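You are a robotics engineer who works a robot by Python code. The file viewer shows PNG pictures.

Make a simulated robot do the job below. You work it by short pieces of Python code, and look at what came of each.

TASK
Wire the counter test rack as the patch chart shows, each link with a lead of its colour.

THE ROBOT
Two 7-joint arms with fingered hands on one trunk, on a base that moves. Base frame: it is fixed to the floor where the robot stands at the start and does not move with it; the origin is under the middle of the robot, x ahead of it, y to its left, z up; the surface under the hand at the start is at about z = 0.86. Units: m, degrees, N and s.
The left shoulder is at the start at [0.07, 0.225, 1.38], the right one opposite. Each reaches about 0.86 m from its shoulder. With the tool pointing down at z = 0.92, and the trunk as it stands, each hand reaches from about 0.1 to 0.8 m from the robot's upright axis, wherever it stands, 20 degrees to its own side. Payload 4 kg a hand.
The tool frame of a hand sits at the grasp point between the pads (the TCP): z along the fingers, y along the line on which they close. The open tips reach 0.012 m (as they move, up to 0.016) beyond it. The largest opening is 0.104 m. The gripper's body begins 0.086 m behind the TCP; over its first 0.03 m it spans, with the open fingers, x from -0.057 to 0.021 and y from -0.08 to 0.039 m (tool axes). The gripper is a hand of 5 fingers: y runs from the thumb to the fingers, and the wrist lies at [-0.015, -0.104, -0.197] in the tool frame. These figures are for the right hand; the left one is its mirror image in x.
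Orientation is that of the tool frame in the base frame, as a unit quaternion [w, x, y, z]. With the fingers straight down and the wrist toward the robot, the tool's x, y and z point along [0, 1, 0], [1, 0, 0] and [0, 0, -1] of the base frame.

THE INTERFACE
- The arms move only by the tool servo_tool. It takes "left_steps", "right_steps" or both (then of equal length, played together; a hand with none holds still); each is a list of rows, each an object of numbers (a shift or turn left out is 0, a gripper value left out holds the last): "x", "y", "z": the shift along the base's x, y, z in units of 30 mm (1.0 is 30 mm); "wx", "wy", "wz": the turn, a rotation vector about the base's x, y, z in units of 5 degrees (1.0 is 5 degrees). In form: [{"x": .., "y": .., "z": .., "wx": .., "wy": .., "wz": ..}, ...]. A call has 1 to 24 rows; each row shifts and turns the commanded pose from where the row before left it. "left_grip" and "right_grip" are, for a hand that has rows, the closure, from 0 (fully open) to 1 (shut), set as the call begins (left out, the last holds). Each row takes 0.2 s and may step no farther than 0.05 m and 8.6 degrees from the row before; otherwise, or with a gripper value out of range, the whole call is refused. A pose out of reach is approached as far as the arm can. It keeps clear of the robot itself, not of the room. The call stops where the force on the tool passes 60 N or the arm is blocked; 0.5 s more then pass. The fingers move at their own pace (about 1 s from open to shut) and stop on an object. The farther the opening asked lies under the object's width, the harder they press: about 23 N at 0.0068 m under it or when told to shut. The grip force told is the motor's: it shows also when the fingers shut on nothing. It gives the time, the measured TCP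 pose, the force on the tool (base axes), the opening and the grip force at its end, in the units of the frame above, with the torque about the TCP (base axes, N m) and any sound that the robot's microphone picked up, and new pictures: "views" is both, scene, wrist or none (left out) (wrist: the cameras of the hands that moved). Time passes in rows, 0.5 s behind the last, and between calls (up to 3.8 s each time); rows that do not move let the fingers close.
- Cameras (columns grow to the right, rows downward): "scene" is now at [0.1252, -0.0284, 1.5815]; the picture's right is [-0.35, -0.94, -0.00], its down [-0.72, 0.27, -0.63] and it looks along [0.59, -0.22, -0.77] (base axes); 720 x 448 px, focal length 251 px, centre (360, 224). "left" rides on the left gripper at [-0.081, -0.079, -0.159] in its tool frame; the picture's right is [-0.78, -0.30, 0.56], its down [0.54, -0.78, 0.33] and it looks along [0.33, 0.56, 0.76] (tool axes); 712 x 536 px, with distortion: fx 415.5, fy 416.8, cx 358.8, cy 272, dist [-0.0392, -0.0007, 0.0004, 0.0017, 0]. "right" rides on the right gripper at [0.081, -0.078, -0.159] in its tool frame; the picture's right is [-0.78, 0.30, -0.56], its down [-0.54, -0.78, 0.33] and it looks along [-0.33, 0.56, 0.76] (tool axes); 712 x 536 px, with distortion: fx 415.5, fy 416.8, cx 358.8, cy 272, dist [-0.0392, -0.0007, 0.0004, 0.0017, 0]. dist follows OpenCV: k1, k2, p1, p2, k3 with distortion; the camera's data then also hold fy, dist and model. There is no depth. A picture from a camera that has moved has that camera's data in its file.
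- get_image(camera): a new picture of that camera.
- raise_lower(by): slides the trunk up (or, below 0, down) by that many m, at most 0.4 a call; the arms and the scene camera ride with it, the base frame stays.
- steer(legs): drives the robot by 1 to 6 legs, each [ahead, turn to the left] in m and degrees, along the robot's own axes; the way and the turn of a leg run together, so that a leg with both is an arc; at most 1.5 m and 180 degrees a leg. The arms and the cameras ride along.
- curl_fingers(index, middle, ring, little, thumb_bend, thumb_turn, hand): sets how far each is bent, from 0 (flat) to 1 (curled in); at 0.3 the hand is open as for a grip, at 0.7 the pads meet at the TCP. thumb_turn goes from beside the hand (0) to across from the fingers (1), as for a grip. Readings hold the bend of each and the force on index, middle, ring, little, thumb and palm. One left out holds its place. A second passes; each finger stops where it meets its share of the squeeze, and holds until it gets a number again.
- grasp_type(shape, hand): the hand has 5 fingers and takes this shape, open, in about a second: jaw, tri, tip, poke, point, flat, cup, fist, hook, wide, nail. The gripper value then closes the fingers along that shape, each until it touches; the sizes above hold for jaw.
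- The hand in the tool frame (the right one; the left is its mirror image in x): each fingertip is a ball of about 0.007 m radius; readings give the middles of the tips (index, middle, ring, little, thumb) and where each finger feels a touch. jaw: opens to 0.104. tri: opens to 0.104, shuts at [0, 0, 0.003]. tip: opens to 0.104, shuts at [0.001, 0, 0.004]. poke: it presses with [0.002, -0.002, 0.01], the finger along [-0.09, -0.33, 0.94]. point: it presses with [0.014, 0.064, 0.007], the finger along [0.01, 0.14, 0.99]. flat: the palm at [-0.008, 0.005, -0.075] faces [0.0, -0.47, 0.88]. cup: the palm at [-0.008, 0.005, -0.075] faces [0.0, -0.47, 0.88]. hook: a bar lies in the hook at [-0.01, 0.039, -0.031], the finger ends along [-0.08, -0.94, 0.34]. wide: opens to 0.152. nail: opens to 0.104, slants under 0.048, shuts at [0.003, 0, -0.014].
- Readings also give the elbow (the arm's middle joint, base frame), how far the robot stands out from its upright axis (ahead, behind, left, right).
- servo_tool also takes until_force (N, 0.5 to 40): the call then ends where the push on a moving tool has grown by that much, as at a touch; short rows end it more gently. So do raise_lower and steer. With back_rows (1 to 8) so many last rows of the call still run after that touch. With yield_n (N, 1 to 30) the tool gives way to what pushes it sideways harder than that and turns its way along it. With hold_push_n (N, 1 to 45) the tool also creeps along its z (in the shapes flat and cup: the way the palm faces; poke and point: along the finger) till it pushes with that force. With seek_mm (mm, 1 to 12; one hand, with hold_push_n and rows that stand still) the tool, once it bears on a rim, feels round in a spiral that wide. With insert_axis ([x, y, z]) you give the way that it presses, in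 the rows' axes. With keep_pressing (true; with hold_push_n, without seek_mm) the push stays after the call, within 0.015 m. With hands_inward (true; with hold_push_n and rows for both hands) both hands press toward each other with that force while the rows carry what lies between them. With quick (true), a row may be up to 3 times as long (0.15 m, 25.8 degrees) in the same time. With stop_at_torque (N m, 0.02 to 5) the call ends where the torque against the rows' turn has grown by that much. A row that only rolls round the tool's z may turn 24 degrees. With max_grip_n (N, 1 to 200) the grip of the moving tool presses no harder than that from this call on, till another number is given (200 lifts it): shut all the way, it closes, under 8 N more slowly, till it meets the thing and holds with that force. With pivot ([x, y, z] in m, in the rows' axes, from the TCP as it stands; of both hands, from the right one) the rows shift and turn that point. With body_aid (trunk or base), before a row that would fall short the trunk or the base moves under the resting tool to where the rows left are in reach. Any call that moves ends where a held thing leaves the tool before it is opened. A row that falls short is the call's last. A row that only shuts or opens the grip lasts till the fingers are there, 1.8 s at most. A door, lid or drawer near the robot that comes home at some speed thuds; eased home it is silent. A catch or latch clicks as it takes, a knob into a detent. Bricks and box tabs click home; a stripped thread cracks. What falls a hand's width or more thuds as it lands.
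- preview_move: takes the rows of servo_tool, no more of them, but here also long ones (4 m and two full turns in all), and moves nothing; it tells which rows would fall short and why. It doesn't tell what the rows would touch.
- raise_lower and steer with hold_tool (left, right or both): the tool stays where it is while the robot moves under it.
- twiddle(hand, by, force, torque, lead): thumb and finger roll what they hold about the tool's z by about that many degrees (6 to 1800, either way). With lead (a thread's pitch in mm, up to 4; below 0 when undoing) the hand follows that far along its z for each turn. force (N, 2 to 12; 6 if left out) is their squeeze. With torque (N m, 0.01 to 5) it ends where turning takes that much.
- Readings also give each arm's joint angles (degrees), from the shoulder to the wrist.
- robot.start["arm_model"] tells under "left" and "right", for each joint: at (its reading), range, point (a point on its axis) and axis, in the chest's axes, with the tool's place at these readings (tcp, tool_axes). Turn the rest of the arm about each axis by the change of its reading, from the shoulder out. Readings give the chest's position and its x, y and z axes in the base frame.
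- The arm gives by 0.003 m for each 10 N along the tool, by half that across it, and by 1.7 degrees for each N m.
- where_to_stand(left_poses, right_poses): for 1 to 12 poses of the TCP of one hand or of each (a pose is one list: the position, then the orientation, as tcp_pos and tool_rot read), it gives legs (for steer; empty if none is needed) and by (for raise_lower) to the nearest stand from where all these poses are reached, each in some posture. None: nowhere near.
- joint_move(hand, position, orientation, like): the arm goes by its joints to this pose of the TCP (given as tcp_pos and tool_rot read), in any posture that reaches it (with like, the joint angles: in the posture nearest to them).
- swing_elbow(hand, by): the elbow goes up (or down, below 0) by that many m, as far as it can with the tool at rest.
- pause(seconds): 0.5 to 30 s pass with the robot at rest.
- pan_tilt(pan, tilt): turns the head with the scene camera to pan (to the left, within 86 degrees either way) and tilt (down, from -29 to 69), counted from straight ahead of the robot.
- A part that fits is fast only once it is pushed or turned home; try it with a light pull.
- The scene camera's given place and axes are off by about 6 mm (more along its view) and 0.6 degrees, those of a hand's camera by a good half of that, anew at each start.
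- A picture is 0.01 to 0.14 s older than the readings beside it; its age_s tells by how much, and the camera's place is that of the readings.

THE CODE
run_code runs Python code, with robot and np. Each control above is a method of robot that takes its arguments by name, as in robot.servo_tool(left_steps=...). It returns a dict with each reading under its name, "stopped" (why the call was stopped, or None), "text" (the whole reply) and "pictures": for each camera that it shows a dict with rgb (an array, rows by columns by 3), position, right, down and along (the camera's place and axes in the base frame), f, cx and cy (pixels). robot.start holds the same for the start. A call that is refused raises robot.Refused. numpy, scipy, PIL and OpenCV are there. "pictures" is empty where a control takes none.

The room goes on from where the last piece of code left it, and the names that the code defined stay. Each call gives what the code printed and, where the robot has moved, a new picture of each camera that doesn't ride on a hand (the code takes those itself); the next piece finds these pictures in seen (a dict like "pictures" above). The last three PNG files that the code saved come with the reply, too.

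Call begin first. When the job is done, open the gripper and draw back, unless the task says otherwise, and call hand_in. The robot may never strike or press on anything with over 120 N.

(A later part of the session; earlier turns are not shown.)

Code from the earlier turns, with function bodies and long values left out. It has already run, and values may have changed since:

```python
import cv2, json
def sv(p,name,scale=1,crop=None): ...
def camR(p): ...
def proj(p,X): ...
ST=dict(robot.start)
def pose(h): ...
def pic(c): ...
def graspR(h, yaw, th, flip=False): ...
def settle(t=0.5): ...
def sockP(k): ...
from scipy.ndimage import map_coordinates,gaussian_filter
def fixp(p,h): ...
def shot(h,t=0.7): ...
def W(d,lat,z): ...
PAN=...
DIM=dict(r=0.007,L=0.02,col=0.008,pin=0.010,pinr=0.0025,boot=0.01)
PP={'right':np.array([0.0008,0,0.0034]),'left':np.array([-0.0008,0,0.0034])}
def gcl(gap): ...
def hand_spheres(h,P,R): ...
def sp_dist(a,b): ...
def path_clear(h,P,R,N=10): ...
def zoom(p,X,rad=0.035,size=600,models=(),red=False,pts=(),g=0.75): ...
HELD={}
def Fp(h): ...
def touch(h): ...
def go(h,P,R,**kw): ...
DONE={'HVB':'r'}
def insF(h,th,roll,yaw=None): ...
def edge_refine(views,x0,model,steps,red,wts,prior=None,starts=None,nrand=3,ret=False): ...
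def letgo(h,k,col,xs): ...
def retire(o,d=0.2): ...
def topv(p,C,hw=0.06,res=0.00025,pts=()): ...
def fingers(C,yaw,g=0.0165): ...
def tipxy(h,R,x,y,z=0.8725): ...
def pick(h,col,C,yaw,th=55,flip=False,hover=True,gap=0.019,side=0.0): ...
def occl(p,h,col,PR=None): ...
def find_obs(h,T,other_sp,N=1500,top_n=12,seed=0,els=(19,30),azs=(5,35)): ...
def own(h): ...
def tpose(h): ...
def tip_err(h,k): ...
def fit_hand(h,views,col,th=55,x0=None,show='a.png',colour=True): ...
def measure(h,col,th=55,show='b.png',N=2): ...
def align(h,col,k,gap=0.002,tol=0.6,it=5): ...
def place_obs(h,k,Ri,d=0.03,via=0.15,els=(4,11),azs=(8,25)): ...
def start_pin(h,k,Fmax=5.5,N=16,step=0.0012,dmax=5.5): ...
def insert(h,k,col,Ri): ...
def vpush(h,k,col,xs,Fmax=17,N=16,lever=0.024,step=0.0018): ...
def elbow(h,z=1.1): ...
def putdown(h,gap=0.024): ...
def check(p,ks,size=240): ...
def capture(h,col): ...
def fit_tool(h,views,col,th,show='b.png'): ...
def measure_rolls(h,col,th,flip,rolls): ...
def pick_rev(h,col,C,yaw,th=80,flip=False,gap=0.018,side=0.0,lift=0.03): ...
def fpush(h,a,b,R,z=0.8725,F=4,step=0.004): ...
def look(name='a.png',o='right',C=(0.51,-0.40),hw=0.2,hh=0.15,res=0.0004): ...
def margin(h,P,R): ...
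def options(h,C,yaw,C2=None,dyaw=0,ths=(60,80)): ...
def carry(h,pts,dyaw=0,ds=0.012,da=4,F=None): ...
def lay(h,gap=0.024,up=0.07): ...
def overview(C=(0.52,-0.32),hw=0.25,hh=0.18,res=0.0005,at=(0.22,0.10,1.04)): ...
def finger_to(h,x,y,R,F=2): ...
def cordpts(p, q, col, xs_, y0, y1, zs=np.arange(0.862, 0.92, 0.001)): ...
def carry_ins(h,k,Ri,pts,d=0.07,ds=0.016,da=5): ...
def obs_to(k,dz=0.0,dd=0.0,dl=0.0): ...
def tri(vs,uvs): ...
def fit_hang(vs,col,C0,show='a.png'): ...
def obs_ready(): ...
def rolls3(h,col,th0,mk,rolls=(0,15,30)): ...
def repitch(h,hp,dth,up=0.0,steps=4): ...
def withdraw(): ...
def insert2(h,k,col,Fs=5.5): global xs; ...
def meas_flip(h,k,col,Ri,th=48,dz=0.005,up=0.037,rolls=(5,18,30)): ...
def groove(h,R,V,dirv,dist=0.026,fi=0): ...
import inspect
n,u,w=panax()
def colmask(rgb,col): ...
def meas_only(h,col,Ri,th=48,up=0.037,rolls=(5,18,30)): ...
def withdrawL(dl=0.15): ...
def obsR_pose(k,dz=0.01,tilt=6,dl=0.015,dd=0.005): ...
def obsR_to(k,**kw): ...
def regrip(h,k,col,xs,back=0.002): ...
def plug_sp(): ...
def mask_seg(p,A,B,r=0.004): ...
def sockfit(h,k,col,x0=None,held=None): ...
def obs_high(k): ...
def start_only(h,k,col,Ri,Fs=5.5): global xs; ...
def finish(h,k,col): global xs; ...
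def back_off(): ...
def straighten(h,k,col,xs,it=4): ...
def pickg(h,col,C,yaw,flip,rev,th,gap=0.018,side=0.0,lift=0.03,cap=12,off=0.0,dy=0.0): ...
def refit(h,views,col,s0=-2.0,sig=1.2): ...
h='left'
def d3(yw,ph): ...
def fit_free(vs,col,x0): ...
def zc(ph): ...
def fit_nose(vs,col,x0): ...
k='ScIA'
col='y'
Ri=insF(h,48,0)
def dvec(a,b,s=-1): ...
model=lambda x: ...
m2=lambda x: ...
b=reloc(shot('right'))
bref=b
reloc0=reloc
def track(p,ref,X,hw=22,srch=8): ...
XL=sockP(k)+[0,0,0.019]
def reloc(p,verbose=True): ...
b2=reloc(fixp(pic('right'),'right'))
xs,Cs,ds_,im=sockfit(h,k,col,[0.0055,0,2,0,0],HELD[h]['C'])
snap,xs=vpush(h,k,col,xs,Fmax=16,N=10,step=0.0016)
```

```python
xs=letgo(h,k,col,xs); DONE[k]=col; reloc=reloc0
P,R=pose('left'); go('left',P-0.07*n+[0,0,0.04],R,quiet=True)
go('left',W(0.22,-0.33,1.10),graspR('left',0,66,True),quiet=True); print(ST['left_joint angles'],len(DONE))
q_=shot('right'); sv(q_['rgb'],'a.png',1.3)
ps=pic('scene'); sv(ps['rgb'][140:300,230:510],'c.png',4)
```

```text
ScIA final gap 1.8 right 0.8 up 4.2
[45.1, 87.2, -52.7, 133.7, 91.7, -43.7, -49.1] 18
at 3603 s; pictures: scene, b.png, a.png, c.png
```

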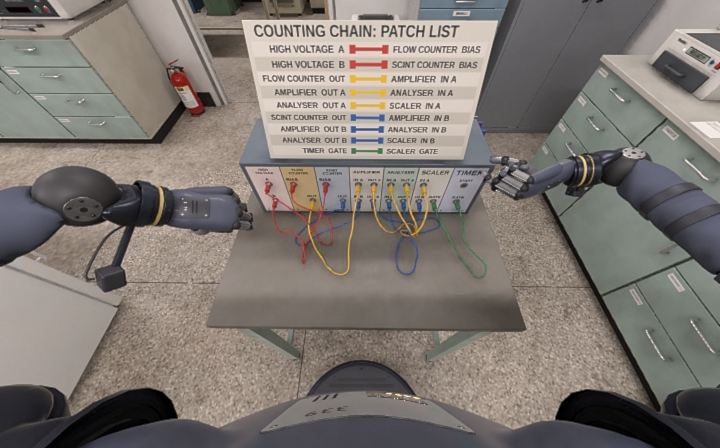

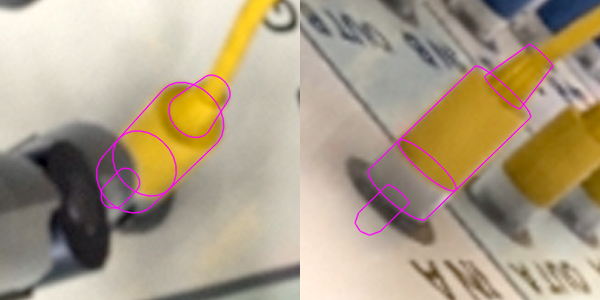

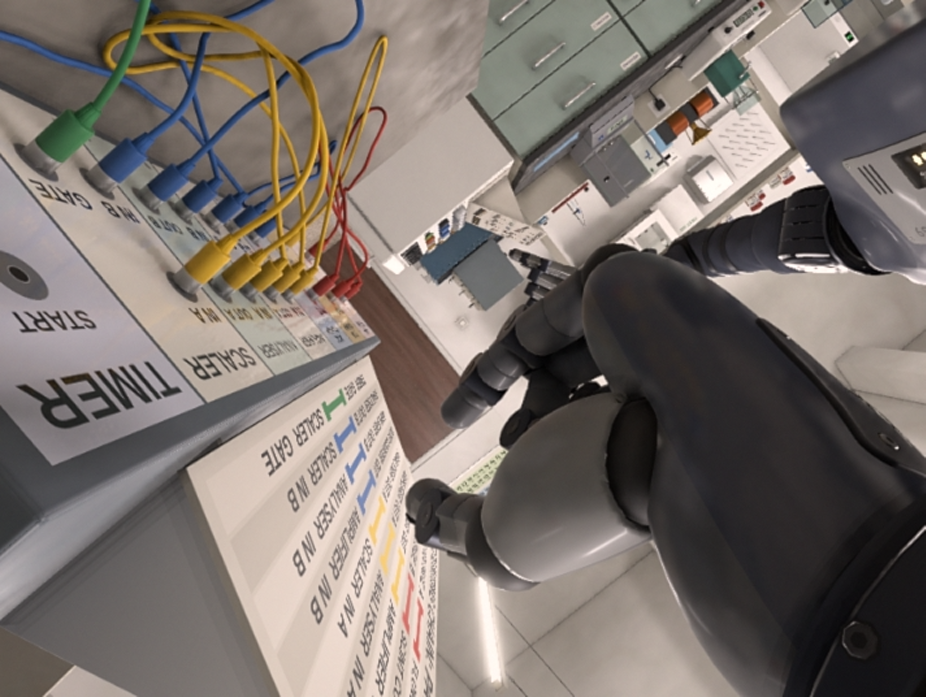

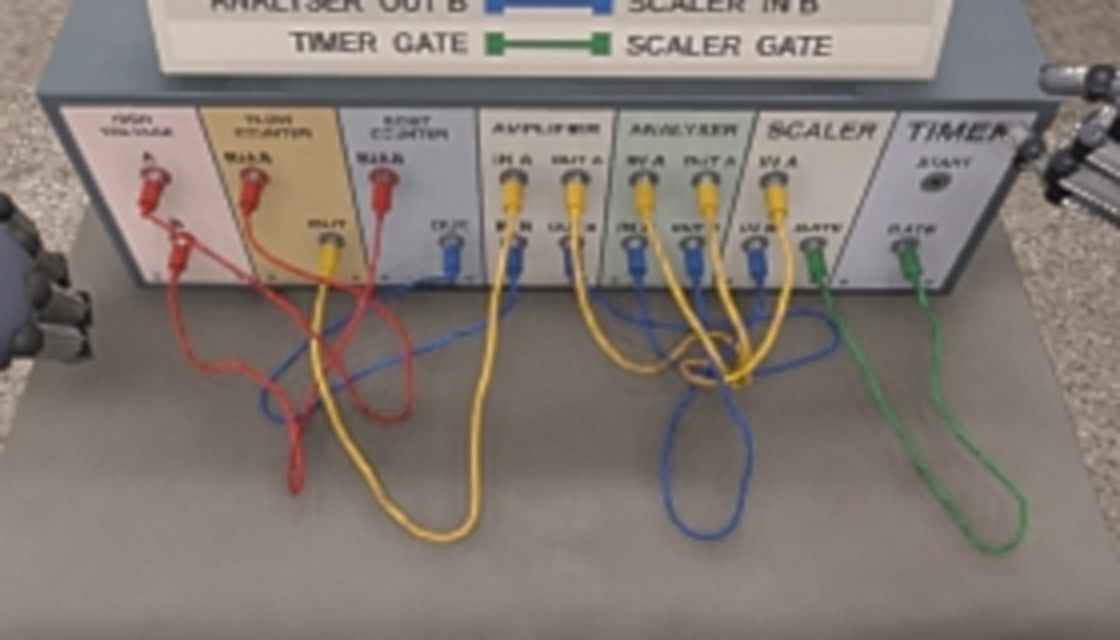

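```python
def tracked(p):
    sh,sc=track(p,bref,XL); print(sh,sc); q=dict(p); q['right'],q['down'],q['along']=camR(bref).T; z=np.dot(XL-bref['position'],bref['along'])
    q['position']=bref['position']-(sh[0]*bref['right']+sh[1]*bref['down'])*z/bref['f']; return q
qs=[shot('right',0.5) for i in range(3)]; q_=tracked(qs[-1])
rows_=[np.hstack([zoom(q_,sockP(k_)-0.014*n,rad=0.026,size=340,models=ms_(k_))[0] for k_ in ('ScIA','AnOA','ScIB','ScG')]) for ms_ in (lambda k_:[],lambda k_:[(sockP(k_)-0.0188*n,n)])]
sv(np.vstack(rows_),'a.png')
```

```text
[-0.25  0.  ] 0.9593879
at 3605 s; pictures: scene, a.png
```

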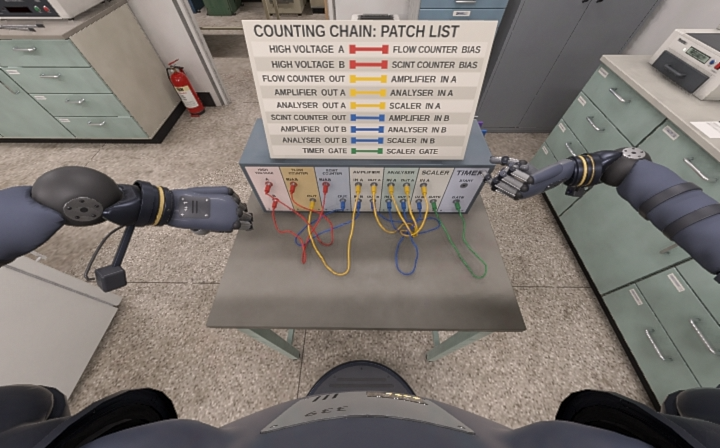

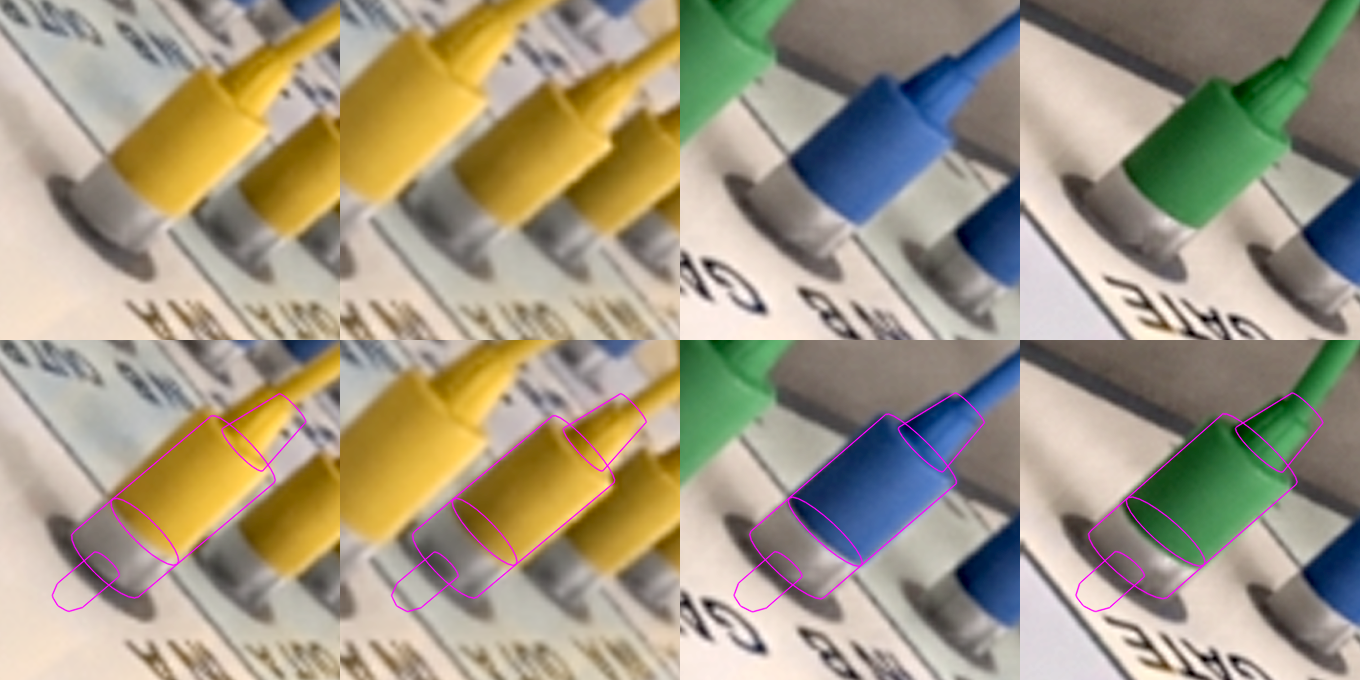

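```python
def reloc(p,verbose=True):
    if p['h']!='right' or np.linalg.norm(p['position']-bref['position'])>0.008: return reloc0(p,verbose)
    sh,sc=track(p,bref,XL)
    if sc<0.6: print('weak track',sc); return reloc0(p,verbose)
    q=dict(p); q['right'],q['down'],q['along']=camR(bref).T; z=np.dot(XL-bref['position'],bref['along'])
    q['position']=bref['position']-(sh[0]*bref['right']+sh[1]*bref['down'])*z/bref['f']; return q
h='left'; k='ScIA'; col='y'; DONE.pop(k); Ri=insF(h,48,0)
Cp=sockP(k)-0.022*n; Pg=Cp-Ri@PP[h]
Pa=Pg-0.05*Ri[:,2]-0.05*n+[0,0,0.02]; print(path_clear(h,Pa,Ri))
go(h,Pa,Ri,grip=gcl(0.021),max_grip_n=200,quiet=True); go(h,Pg-0.035*Ri[:,2],Ri,ds=0.015,quiet=True); go(h,Pg-0.012*Ri[:,2],Ri,ds=0.006,quiet=True); settle(); print(Fp(h),ST['left_joint angles'])
xs=regrip(h,k,col,[0.002,0,4,0,0],back=0.004)
```

```text
(np.float64(0.088), np.float64(0.044))
[-0.  -0.1  0.1] [56.4, 2.2, -73.8, 78.8, 30.5, -46.4, -26.9]
free: gap 1.9 right 0.0 up 3.8
regripped [ 0.5 -0.9  0.8] 23.3  [[-0.0009, 0.0062, 0.0034], -, -, -, [0.0004, -0.0079, 0.0027]]
at 3623 s; pictures: scene, c.png
```

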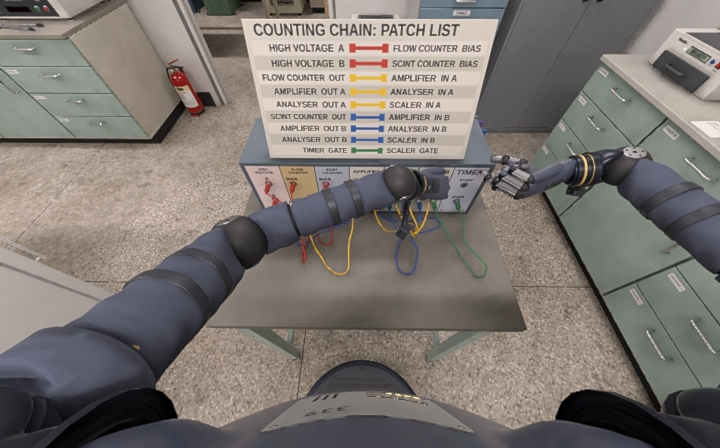

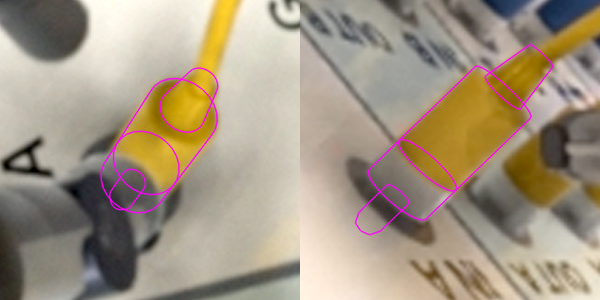

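```python
snap,xs=vpush(h,k,col,xs,Fmax=16.5,N=14,step=0.0018); print(snap,touch(h),Fp(h))
xs=letgo(h,k,col,[0.001,0,0,0,0]); DONE[k]=col
q_=reloc(shot('right',0.5))
rows_=[np.hstack([zoom(q_,sockP(k_)-0.014*n,rad=0.026,size=300,models=ms_(k_))[0] for k_ in ('ScIA','AnOA')]) for ms_ in (lambda k_:[],lambda k_:[(sockP(k_)-0.0188*n,n)])]
sv(np.hstack(rows_),'a.png')
```

```text
push: 1.5(0.9,4.0)-0.5N 1.4(0.4,3.4)-1.1N 1.3(0.0,0.6)0.0N 1.3(-0.5,0.5)3.0N 1.2(-1.1,-1.2)5.3N 1.3(-4.4,-2.4)7.7N 8.2(-1.9,-0.7)7.3N 8.4(-0.9,0.0)8.5N 1.8(-0.0,-1.2)10.2N 6.6(0.4,1.9)13.4N 0.4(-0.2,-0.6)14.8N 6.0(2.7,-1.6)17.5N
False  [[-0.0015, 0.0065, 0.0033], -, -, -, [-0.0031, -0.0081, 0.0033]] [-17.5  -0.7  -0.3]
ScIA final gap 1.0 right 0.1 up -0.8
at 3645 s; pictures: scene, b.png, a.png
```

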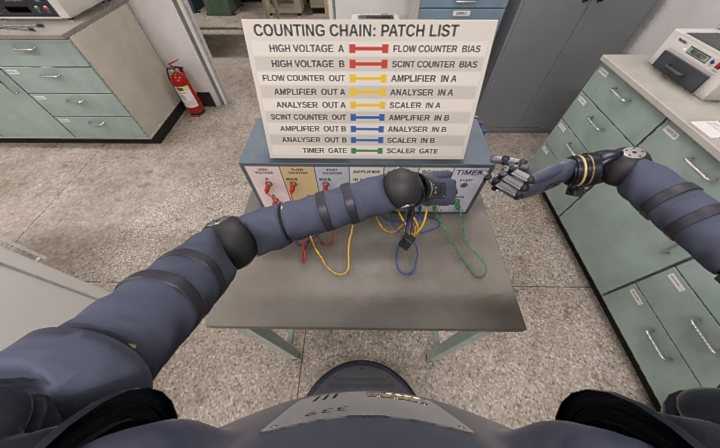

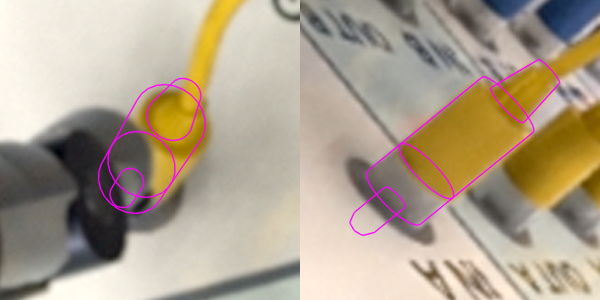

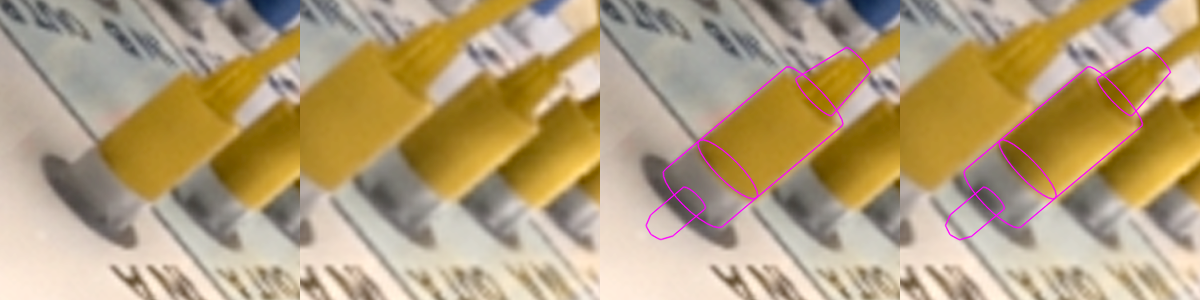

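```python
reloc=reloc0
P,R=pose('left'); go('left',P-0.07*n+[0,0,0.04],R,quiet=True)
go('left',W(0.24,-0.33,1.10),graspR('left',0,66,True),quiet=True); go('left',W(0.24,-0.55,1.10),graspR('left',10,66,True),quiet=True); print(ST['left_joint angles'])
SCAN={}
def scan(kk,ks,dz=0.125,tilt=31,dl=-0.02,dd=-0.015):
    Pw,Rw=obsR_pose(kk,dz=dz,tilt=tilt,dl=dl,dd=dd); pc=path_clear('right',Pw,Rw); cl=sp_dist(hand_spheres('right',Pw,Rw),plug_sp()); print(kk,pc,round(cl,3))
    if min(pc)<0.025 or cl<0.03: print('skip'); return
    go('right',Pw,Rw,quiet=True); q=shot('right'); SCAN[kk]=q
    return np.hstack([zoom(q,sockP(k_)-0.013*n,rad=0.024,size=300)[0] for k_ in ks])
a1=scan('ScG',['TG','ScG','ScIB','ScIA']); a2=scan('AnIB',['AnOB','AnIB','AmOB','AnOA']); 
sv(np.vstack([a for a in (a1,a2) if a is not None]),'a.png'); sv(SCAN['AnIB']['rgb'],'b.png',1.3); print(ST['right_joint angles'])
```

```text
[52.8, 110.0, -70.7, 111.6, 136.3, -43.5, -101.6]
ScG (np.float64(0.04), np.float64(0.678)) 0.105
AnIB (np.float64(0.039), np.float64(0.544)) 0.06
[47.9, 53.8, -56.8, 94.6, -56.0, 52.9, 2.3]
at 3656 s; pictures: scene, a.png, b.png
```

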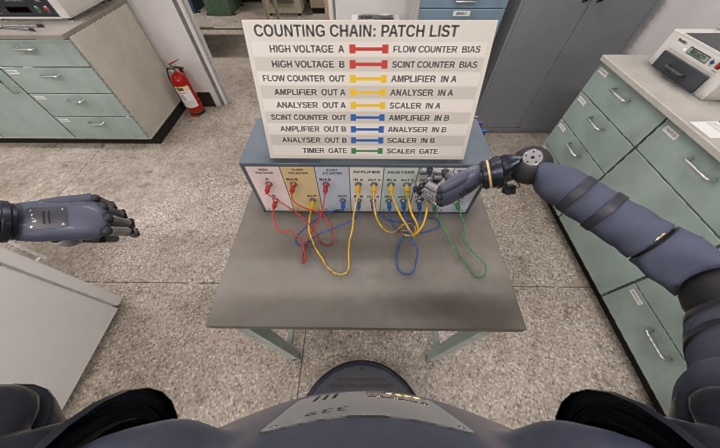

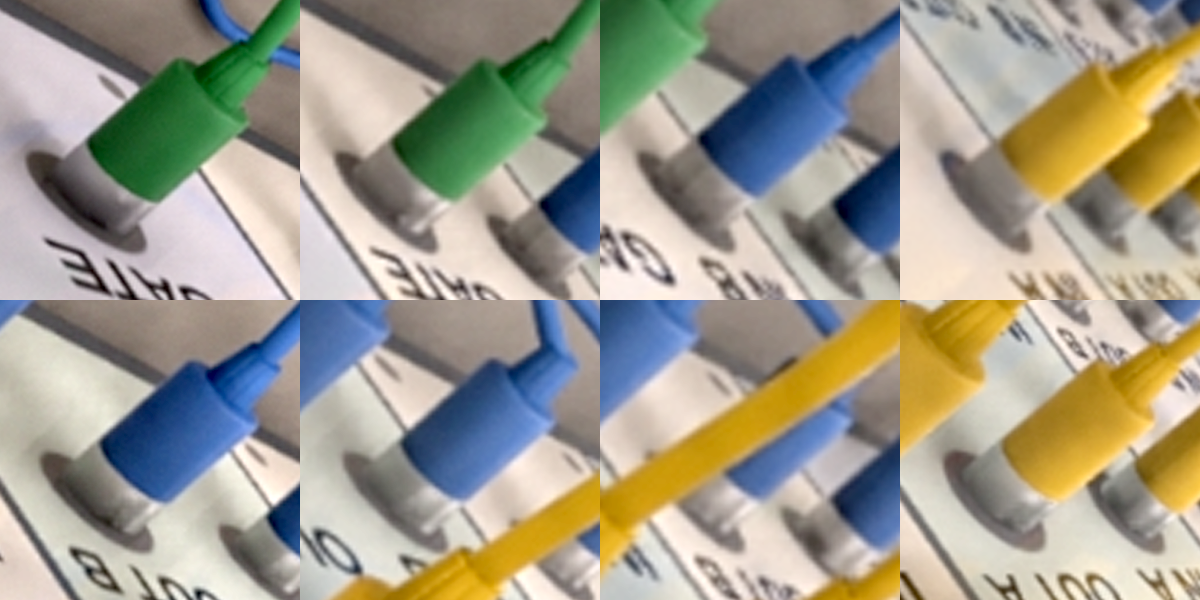

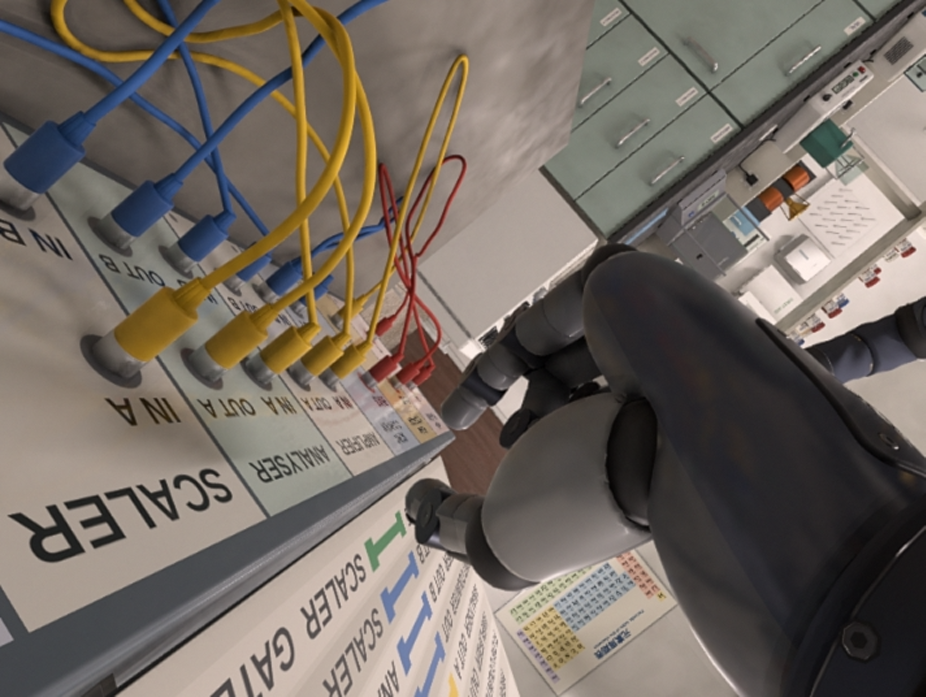

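```python
a1=scan('AmIB',['AmOB','AmIB','AnIA','AmOA'],dz=0.135); a2=scan('SO',['SO','AmIB','AmIA','AmOA'],dz=0.135,dl=-0.04)
a3=scan('FO',['FO','SO','SB','FB'],dz=0.135,dl=-0.04); 
try: a4=scan('HVB',['HVB','FO','HVA','FB'],dz=0.135,dl=-0.02)
except RuntimeError as e: print(e); a4=None
sv(np.vstack([a for a in (a1,a2) if a is not None]),'a.png'); sv(np.vstack([a for a in (a3,a4) if a is not None]),'b.png'); print(ST['right_joint angles'])
```

```text
AmIB (np.float64(0.041), np.float64(0.454)) 0.07
SO (np.float64(0.038), np.float64(0.389)) 0.062
FO (np.float64(0.041), np.float64(0.303)) 0.062
HVB (np.float64(0.04), np.float64(0.218)) 0.062
[64.7, 9.5, -78.6, 80.2, -89.8, 31.2, 42.8]
at 3665 s; pictures: scene, a.png, b.png
```

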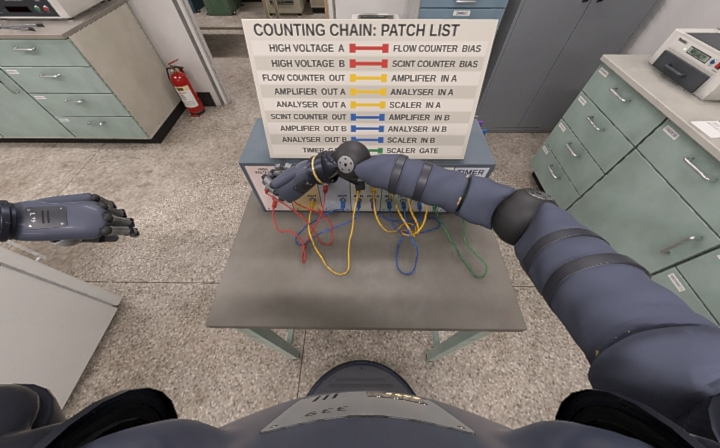

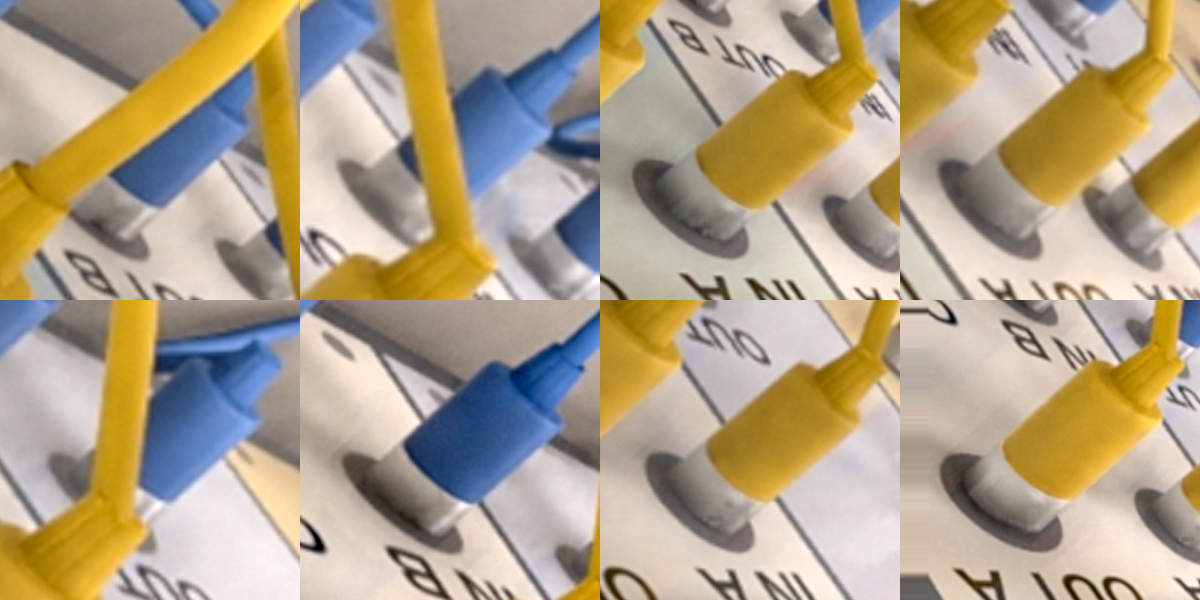

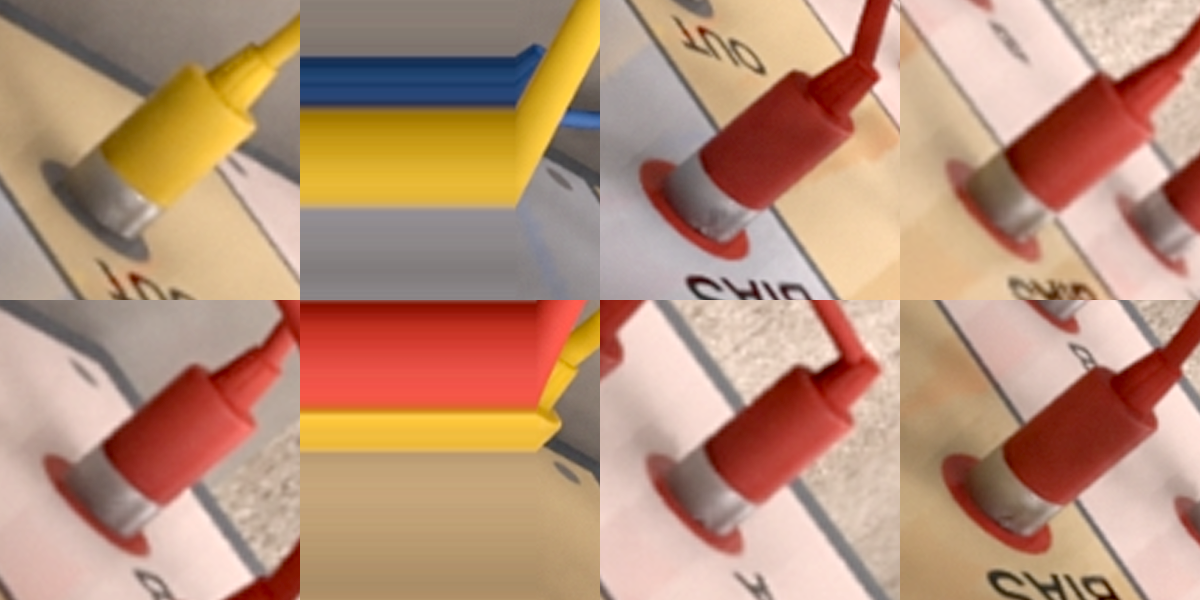

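```python
V={kk:q for kk,q in SCAN.items()}
scan('SO',['SO'],dz=0.135,dl=-0.095,tilt=40); V['SO2']=SCAN['SO']
scan('AmOB',['AmOB'],dz=0.135,dl=-0.095,tilt=40); V['AmOB2']=SCAN['AmOB']
def ringfix(p,kk,r=0.011):
    I=cv2.GaussianBlur(np.sqrt(p['rgb'].astype('f4')+4),(0,0),0.6); S=sockP(kk); a=np.radians(np.arange(0,360,6)); E=np.cos(a)[:,None]*u+np.sin(a)[:,None]*w
    v=p['position']-S; v=v-(v@n)*n; v/=np.linalg.norm(v); E=E[E@v>-0.35]
    uv=proj(p,S+r*E); nn=proj(p,S+(r+0.0005)*E)-uv; t=np.gradient(proj(p,S+r*E),axis=0); N=np.c_[t[:,1],-t[:,0]]; N/=np.linalg.norm(N,axis=1)[:,None]; N*=np.sign((N*nn).sum(1))[:,None]
    z=(S-p['position'])@p['along']; pm=p['f']/z/1000; best=(-9,0,0); L=I[...,1]
    for sx in np.arange(-3,3.01,0.15):
        for sy in np.arange(-3,3.01,0.15):
            U=uv+np.array([sx,sy])*pm; g=map_coordinates(L,(U+N*0.9)[:,::-1].T,order=1,mode='nearest')-map_coordinates(L,(U-N*0.9)[:,::-1].T,order=1,mode='nearest')
            best=max(best,(np.mean(np.clip(g,-1,4)),sx,sy))
    q=dict(p); q['position']=p['position']-(best[1]*p['right']+best[2]*p['down'])/1000; return q,best
def seat(p,kk):
    q,best=ringfix(p,kk)
    def model(x):
        d=n+w*np.radians(x[1]); d/=np.linalg.norm(d); return sockP(kk)+0.002*n-d*(0.020+x[0]),d,DIM
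    x=edge_refine([q],[0.001,0],model,[1e-3,2],False,[np.ones(q['rgb'].shape[:2],'f4')],starts=[[0.002,4],[0.0005,-1]],nrand=1)
    im=zoom(q,sockP(kk)-0.013*n,rad=0.024,size=220,models=[(sockP(kk)-0.0188*n,n)],pts=[sockP(kk)+0.011*w,sockP(kk)-0.011*w])[0]
    cv2.putText(im,'%s %.1f %.1f'%(kk,x[0]*1e3,x[1]),(3,14),0,0.5,(0,0,0),3); cv2.putText(im,'%s %.1f %.1f'%(kk,x[0]*1e3,x[1]),(3,14),0,0.5,(255,255,255),1); return x,im
L_=[('TG','ScG'),('ScG','ScG'),('ScIB','ScG'),('AnOB','AnIB'),('AnIB','AnIB'),('AmOB','AmOB2'),('AmIB','SO'),('SO','SO2'),('FO','FO'),('HVB','HVB'),('ScIA','AnIB'),('AnOA','AnIB'),('AnIA','AmIB'),('AmOA','AmIB'),('AmIA','SO'),('SB','FO'),('FB','HVB'),('HVA','HVB')]
ims=[]
for kk,vv in L_:
    x,im=seat(V[vv],kk); ims.append(im); print(kk,'gap %.1f tilt %.1f'%(x[0]*1e3,x[1]))
x,im=seat(qs[-1],'ScIA'); print('control (unseated)',x); ims+=[im,im*0]
sv(np.vstack([np.hstack(ims[i:i+5]) for i in range(0,20,5)]),'a.png')
```

```text
SO (np.float64(0.04), np.float64(0.217)) 0.046
AmOB (np.float64(0.038), np.float64(0.345)) 0.042
TG gap -0.1 tilt 0.4
ScG gap 0.5 tilt 1.0
ScIB gap 0.6 tilt 0.2
AnOB gap -0.0 tilt -0.4
AnIB gap -0.4 tilt -0.5
AmOB gap -0.6 tilt 3.3
AmIB gap 0.3 tilt -1.9
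SO gap -0.7 tilt 3.2
FO gap 0.1 tilt 2.1
HVB gap 5.8 tilt 0.3
ScIA gap 4.1 tilt -0.7
AnOA gap 5.3 tilt 1.0
AnIA gap 4.3 tilt -2.3
AmOA gap -1.2 tilt 1.0
AmIA gap 5.0 tilt -0.7
SB gap 0.0 tilt -0.5
FB gap 4.6 tilt -1.9
HVA gap 5.8 tilt 0.5
control (unseated) [0.0061 3.3045]
at 3669 s; pictures: scene, a.png
```

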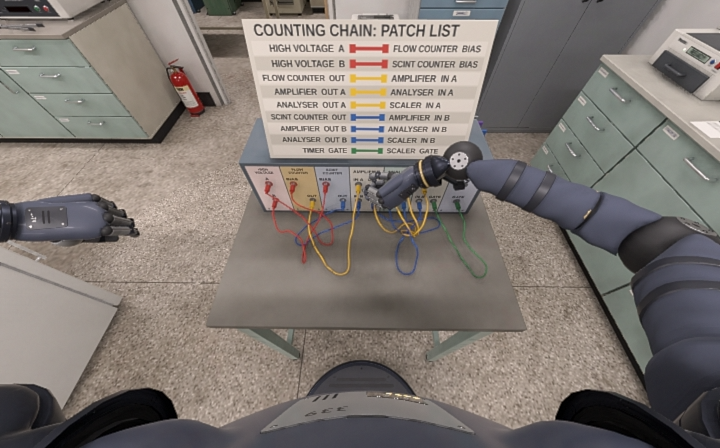

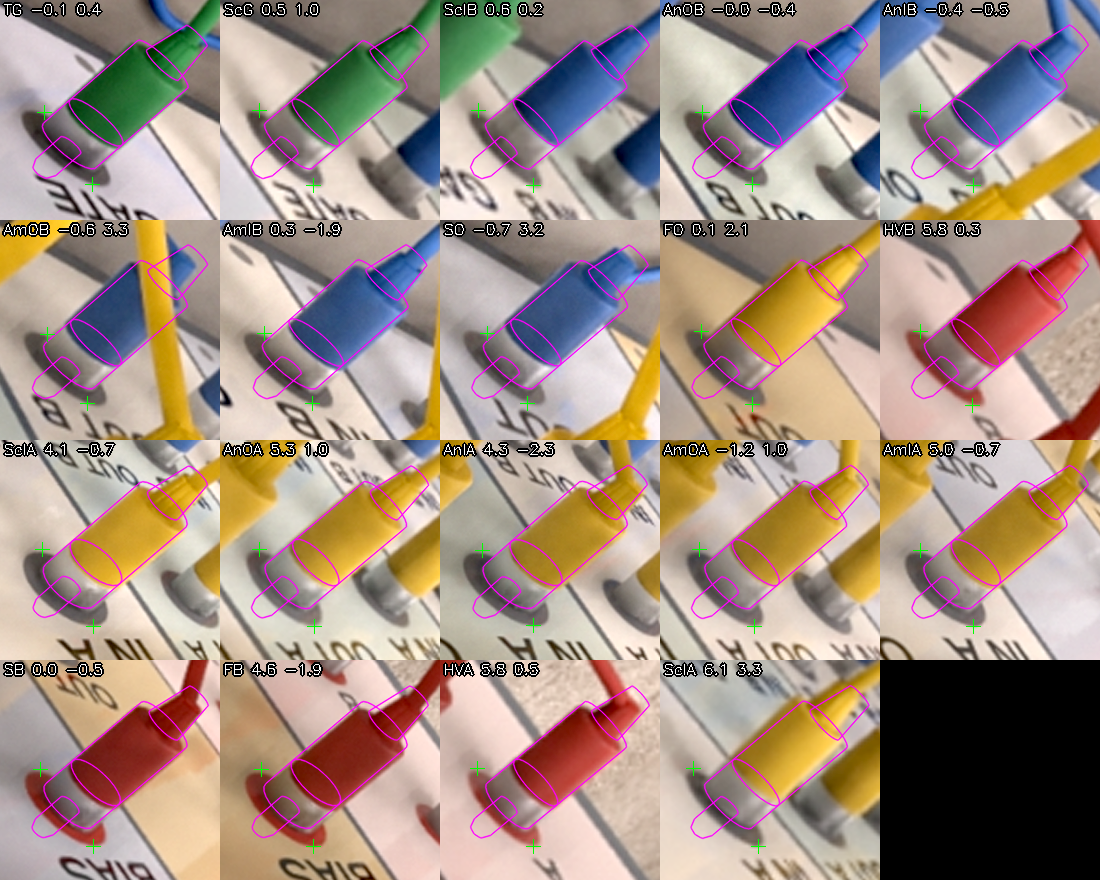

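```python
def seat2(p,kk):
    q,best=ringfix(p,kk); col_=DONE[kk]; S=sockP(kk); v=q['position']-S; v=v-(v@n)*n; v/=np.linalg.norm(v); t=np.cross(n,v); M=cv2.GaussianBlur(colmask(q['rgb'],col_),(0,0),0.5)
    # colour boundary along the side that faces the camera; and the barrel's middle across it at the rear
    ds=np.arange(0.002,0.018,0.0001); out=[]
    for a in np.radians([-25,0,25]):
        e=np.cos(a)*v+np.sin(a)*t; U=proj(q,S+0.0066*e-ds[:,None]*n); m=map_coordinates(M,U[:,::-1].T,order=1); out.append(ds[np.argmax(m>0.5*m[-20:].mean())])
    return np.median(out)*1000
res={}
for kk in DONE:
    vals=[]
    for vv,q in V.items():
        S=sockP(kk); z=(S-q['position'])@q['along']; dist=np.linalg.norm(S-q['position'])
        if z<0.05 or dist>0.36: continue
        uv=proj(q,S)
        if not(30<uv[0]<380 and 60<uv[1]<400): continue
        vals.append(round(seat2(q,kk),1))
    print(kk,vals)
print('control unseated',[round(seat2(q,'ScIA'),1) for q in qs],'neighbour',[round(seat2(q,'AnOA'),1) for q in qs],[round(seat2(q,'ScIB'),1) for q in qs])
```

```text
HVB [np.float64(8.1)]
TG [np.float64(8.2)]
ScG [np.float64(8.2)]
ScIB [np.float64(9.2)]
AnOB [np.float64(8.1)]
AnIB [np.float64(8.2)]
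AmOB [np.float64(7.3), np.float64(8.2), np.float64(8.1)]
AmIB [np.float64(14.4), np.float64(8.3), np.float64(8.8)]
SO [np.float64(8.0), np.float64(10.6), np.float64(7.9), np.float64(7.6)]
FO [np.float64(9.0), np.float64(9.1)]
HVA [np.float64(8.0)]
FB [np.float64(8.2), np.float64(7.8), np.float64(8.3)]
SB [np.float64(8.4), np.float64(8.2), np.float64(8.0), np.float64(8.0), np.float64(8.2)]
AmIA [np.float64(8.9), np.float64(8.6), np.float64(8.3), np.float64(8.1), np.float64(8.4)]
AmOA [np.float64(9.1), np.float64(8.8), np.float64(8.6), np.float64(8.5)]
AnIA [np.float64(8.7), np.float64(8.3), np.float64(8.2)]
AnOA [np.float64(8.7), np.float64(8.4)]
ScIA [np.float64(8.7), np.float64(8.4)]
control unseated [np.float64(9.9), np.float64(9.9), np.float64(9.9)] neighbour [np.float64(8.9), np.float64(9.2), np.float64(9.2)] [np.float64(9.2), np.float64(9.3), np.float64(9.2)]
at 3669 s; pictures: none, as the robot has not moved
```

```python
ims=[]
for kk in ('FO','ScIB'):
    for dl,tilt,dz in ((-0.095,40,0.135),(-0.055,34,0.13)):
        im=scan(kk,[kk],dz=dz,dl=dl,tilt=tilt)
        if im is None: continue
        q=SCAN[kk]; print(kk,round(seat2(q,kk),1),[(k2,round(seat2(q,k2),1)) for k2 in ({'FO':['HVB'],'ScIB':['AnOB','ScG']}[kk]) if 30<proj(q,sockP(k2))[0]<380]); ims.append(im)
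sv(np.hstack(ims),'a.png')
```

```text
FO (np.float64(0.04), np.float64(0.258)) 0.046
FO 8.8 [('HVB', np.float64(8.3))]
FO (np.float64(0.04), np.float64(0.26)) 0.058
FO 8.9 [('HVB', np.float64(8.3))]
ScIB (np.float64(0.04), np.float64(0.29)) 0.042
ScIB 9.3 [('AnOB', np.float64(8.1))]
ScIB (np.float64(0.039), np.float64(0.56)) 0.057
ScIB 9.2 [('AnOB', np.float64(8.2)), ('ScG', np.float64(8.1))]
at 3679 s; pictures: scene, a.png
```

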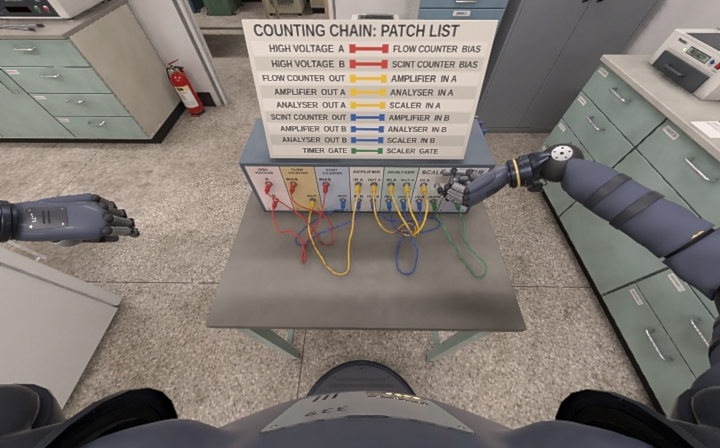

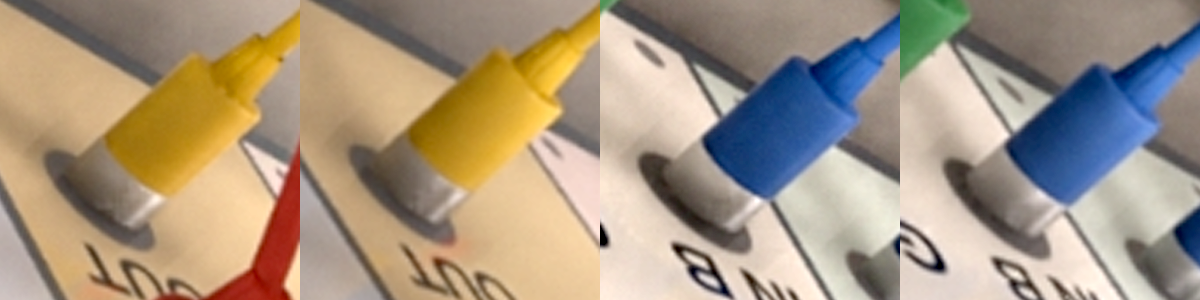

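```python
qa=SCAN['ScIB']; sv(qa['rgb'][0:380,0:420],'a.png',2.2)
R=graspR('left',0,66,True); go('left',W(0.25,-0.30,1.08),R,quiet=True)
P,R=pose('right'); go('right',P+0.10*u-0.07*n+[0,0,0.05],R,quiet=True)
R=insF('left',50,0); Pq=W(0.19,0.02,1.03); print(path_clear('left',Pq,R)); go('left',Pq,R,quiet=True); qb=shot('left'); sv(qb['rgb'],'b.png',1.4); print(ST['left_joint angles'])
ps=pic('scene')
```

```text
(np.float64(0.15), np.float64(0.131))
[43.0, 16.5, -72.3, 119.8, 18.1, -68.5, -16.4]
at 3686 s; pictures: scene, a.png, b.png
```

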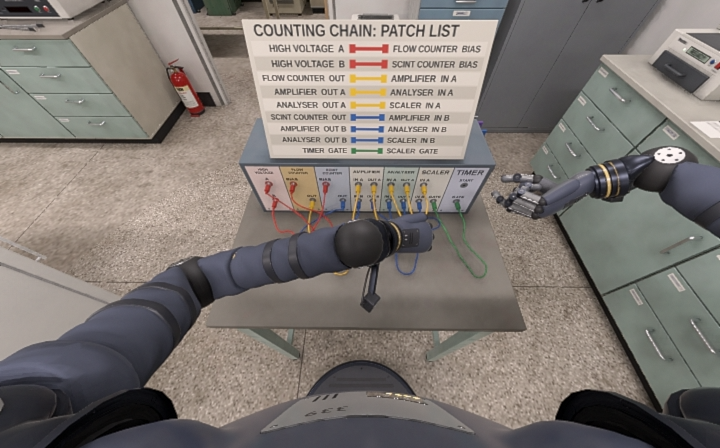

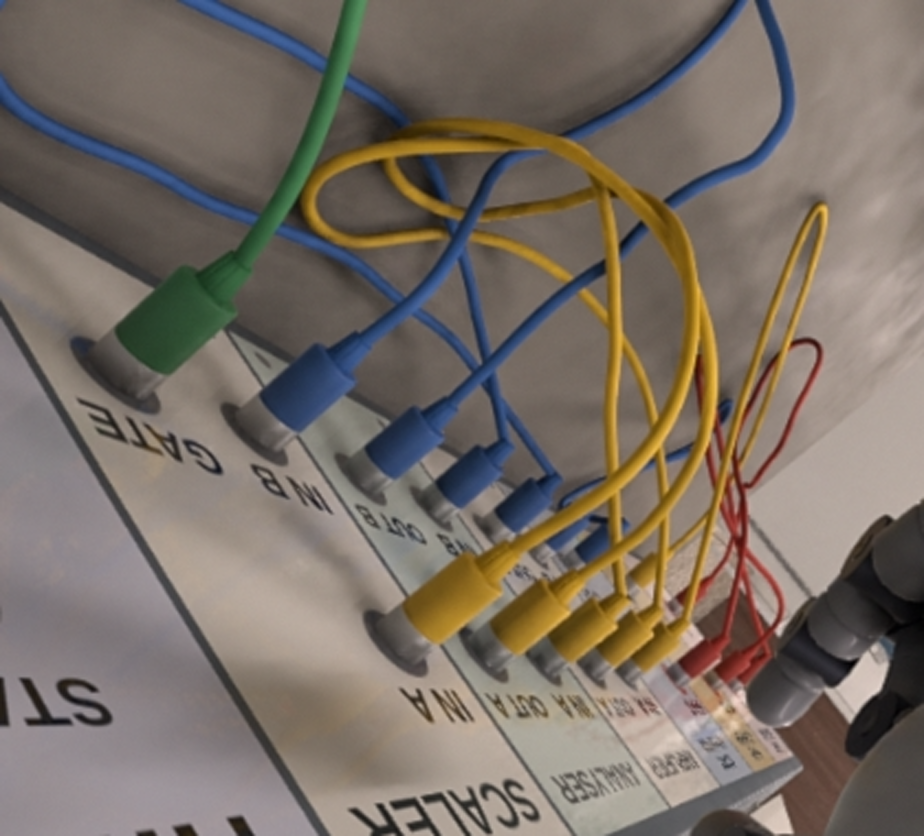

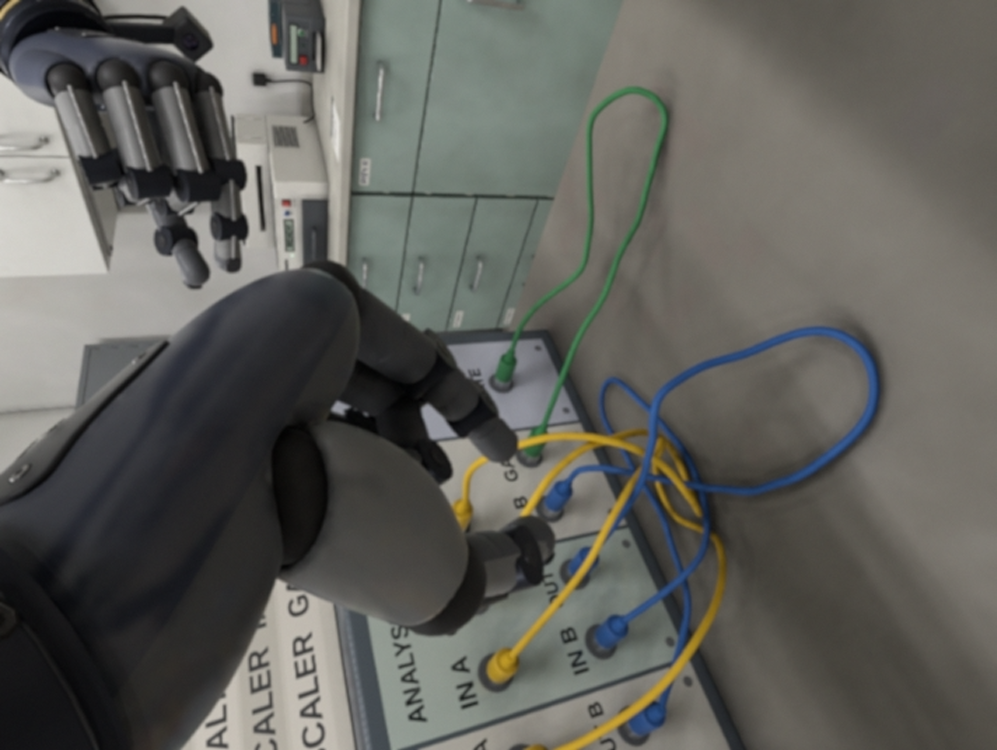

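```python
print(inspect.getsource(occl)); print(ST['right_fingertips'])
def voxels(views,cols,dr=(0.035,0.2),lr=(-0.02,0.24),zr=(0.865,1.02),st=0.002):
    D,Lt,Z=np.meshgrid(np.arange(*dr,st),np.arange(*lr,st),np.arange(*zr,st),indexing='ij'); X=PAN['O']+(-D.ravel())[:,None]*n+Lt.ravel()[:,None]*u; X[:,2]=Z.ravel(); out={}
    for c_ in cols:
        keep=np.ones(len(X),bool); cnt=np.zeros(len(X))
        for q in views:
            M=cv2.dilate((colmask(q['rgb'],c_)>0.4).astype(np.uint8),np.ones((5,5),np.uint8)); idx=np.where(keep)[0]; uv=np.round(proj(q,X[idx])).astype(int); H_,W_=M.shape
            ins=(uv[:,0]>=0)&(uv[:,0]<W_)&(uv[:,1]>=0)&(uv[:,1]<H_)&((X[idx]-q['position'])@q['along']>0.05)
            hit=np.zeros(len(idx),bool); hit[ins]=M[uv[ins,1],uv[ins,0]]>0; keep[idx[ins&~hit]]=False; cnt[idx[hit]]+=1
        out[c_]=X[keep&(cnt>=3)]
    return out
go('left',W(0.21,-0.03,1.08),insF('left',62,0),quiet=True); qc=shot('left'); sv(qc['rgb'],'b.png')
VX=voxels([qa,V['ScG'],V['AnIB'],qc],'ygb'); print({c_:len(v) for c_,v in VX.items()})
import matplotlib
```

```text
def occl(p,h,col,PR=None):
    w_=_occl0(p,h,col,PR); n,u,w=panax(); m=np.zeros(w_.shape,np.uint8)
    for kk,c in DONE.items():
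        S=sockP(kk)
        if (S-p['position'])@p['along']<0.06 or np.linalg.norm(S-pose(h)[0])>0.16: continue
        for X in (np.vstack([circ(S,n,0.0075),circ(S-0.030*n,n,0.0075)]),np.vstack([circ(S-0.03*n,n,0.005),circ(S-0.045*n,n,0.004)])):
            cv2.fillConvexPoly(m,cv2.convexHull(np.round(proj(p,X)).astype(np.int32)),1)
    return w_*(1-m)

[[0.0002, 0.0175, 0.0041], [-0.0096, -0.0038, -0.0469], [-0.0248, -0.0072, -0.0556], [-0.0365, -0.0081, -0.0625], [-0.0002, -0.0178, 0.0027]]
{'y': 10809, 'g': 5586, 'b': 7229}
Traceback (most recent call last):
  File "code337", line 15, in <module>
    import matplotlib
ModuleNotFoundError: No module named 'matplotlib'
at 3688 s; pictures: scene, b.png
```

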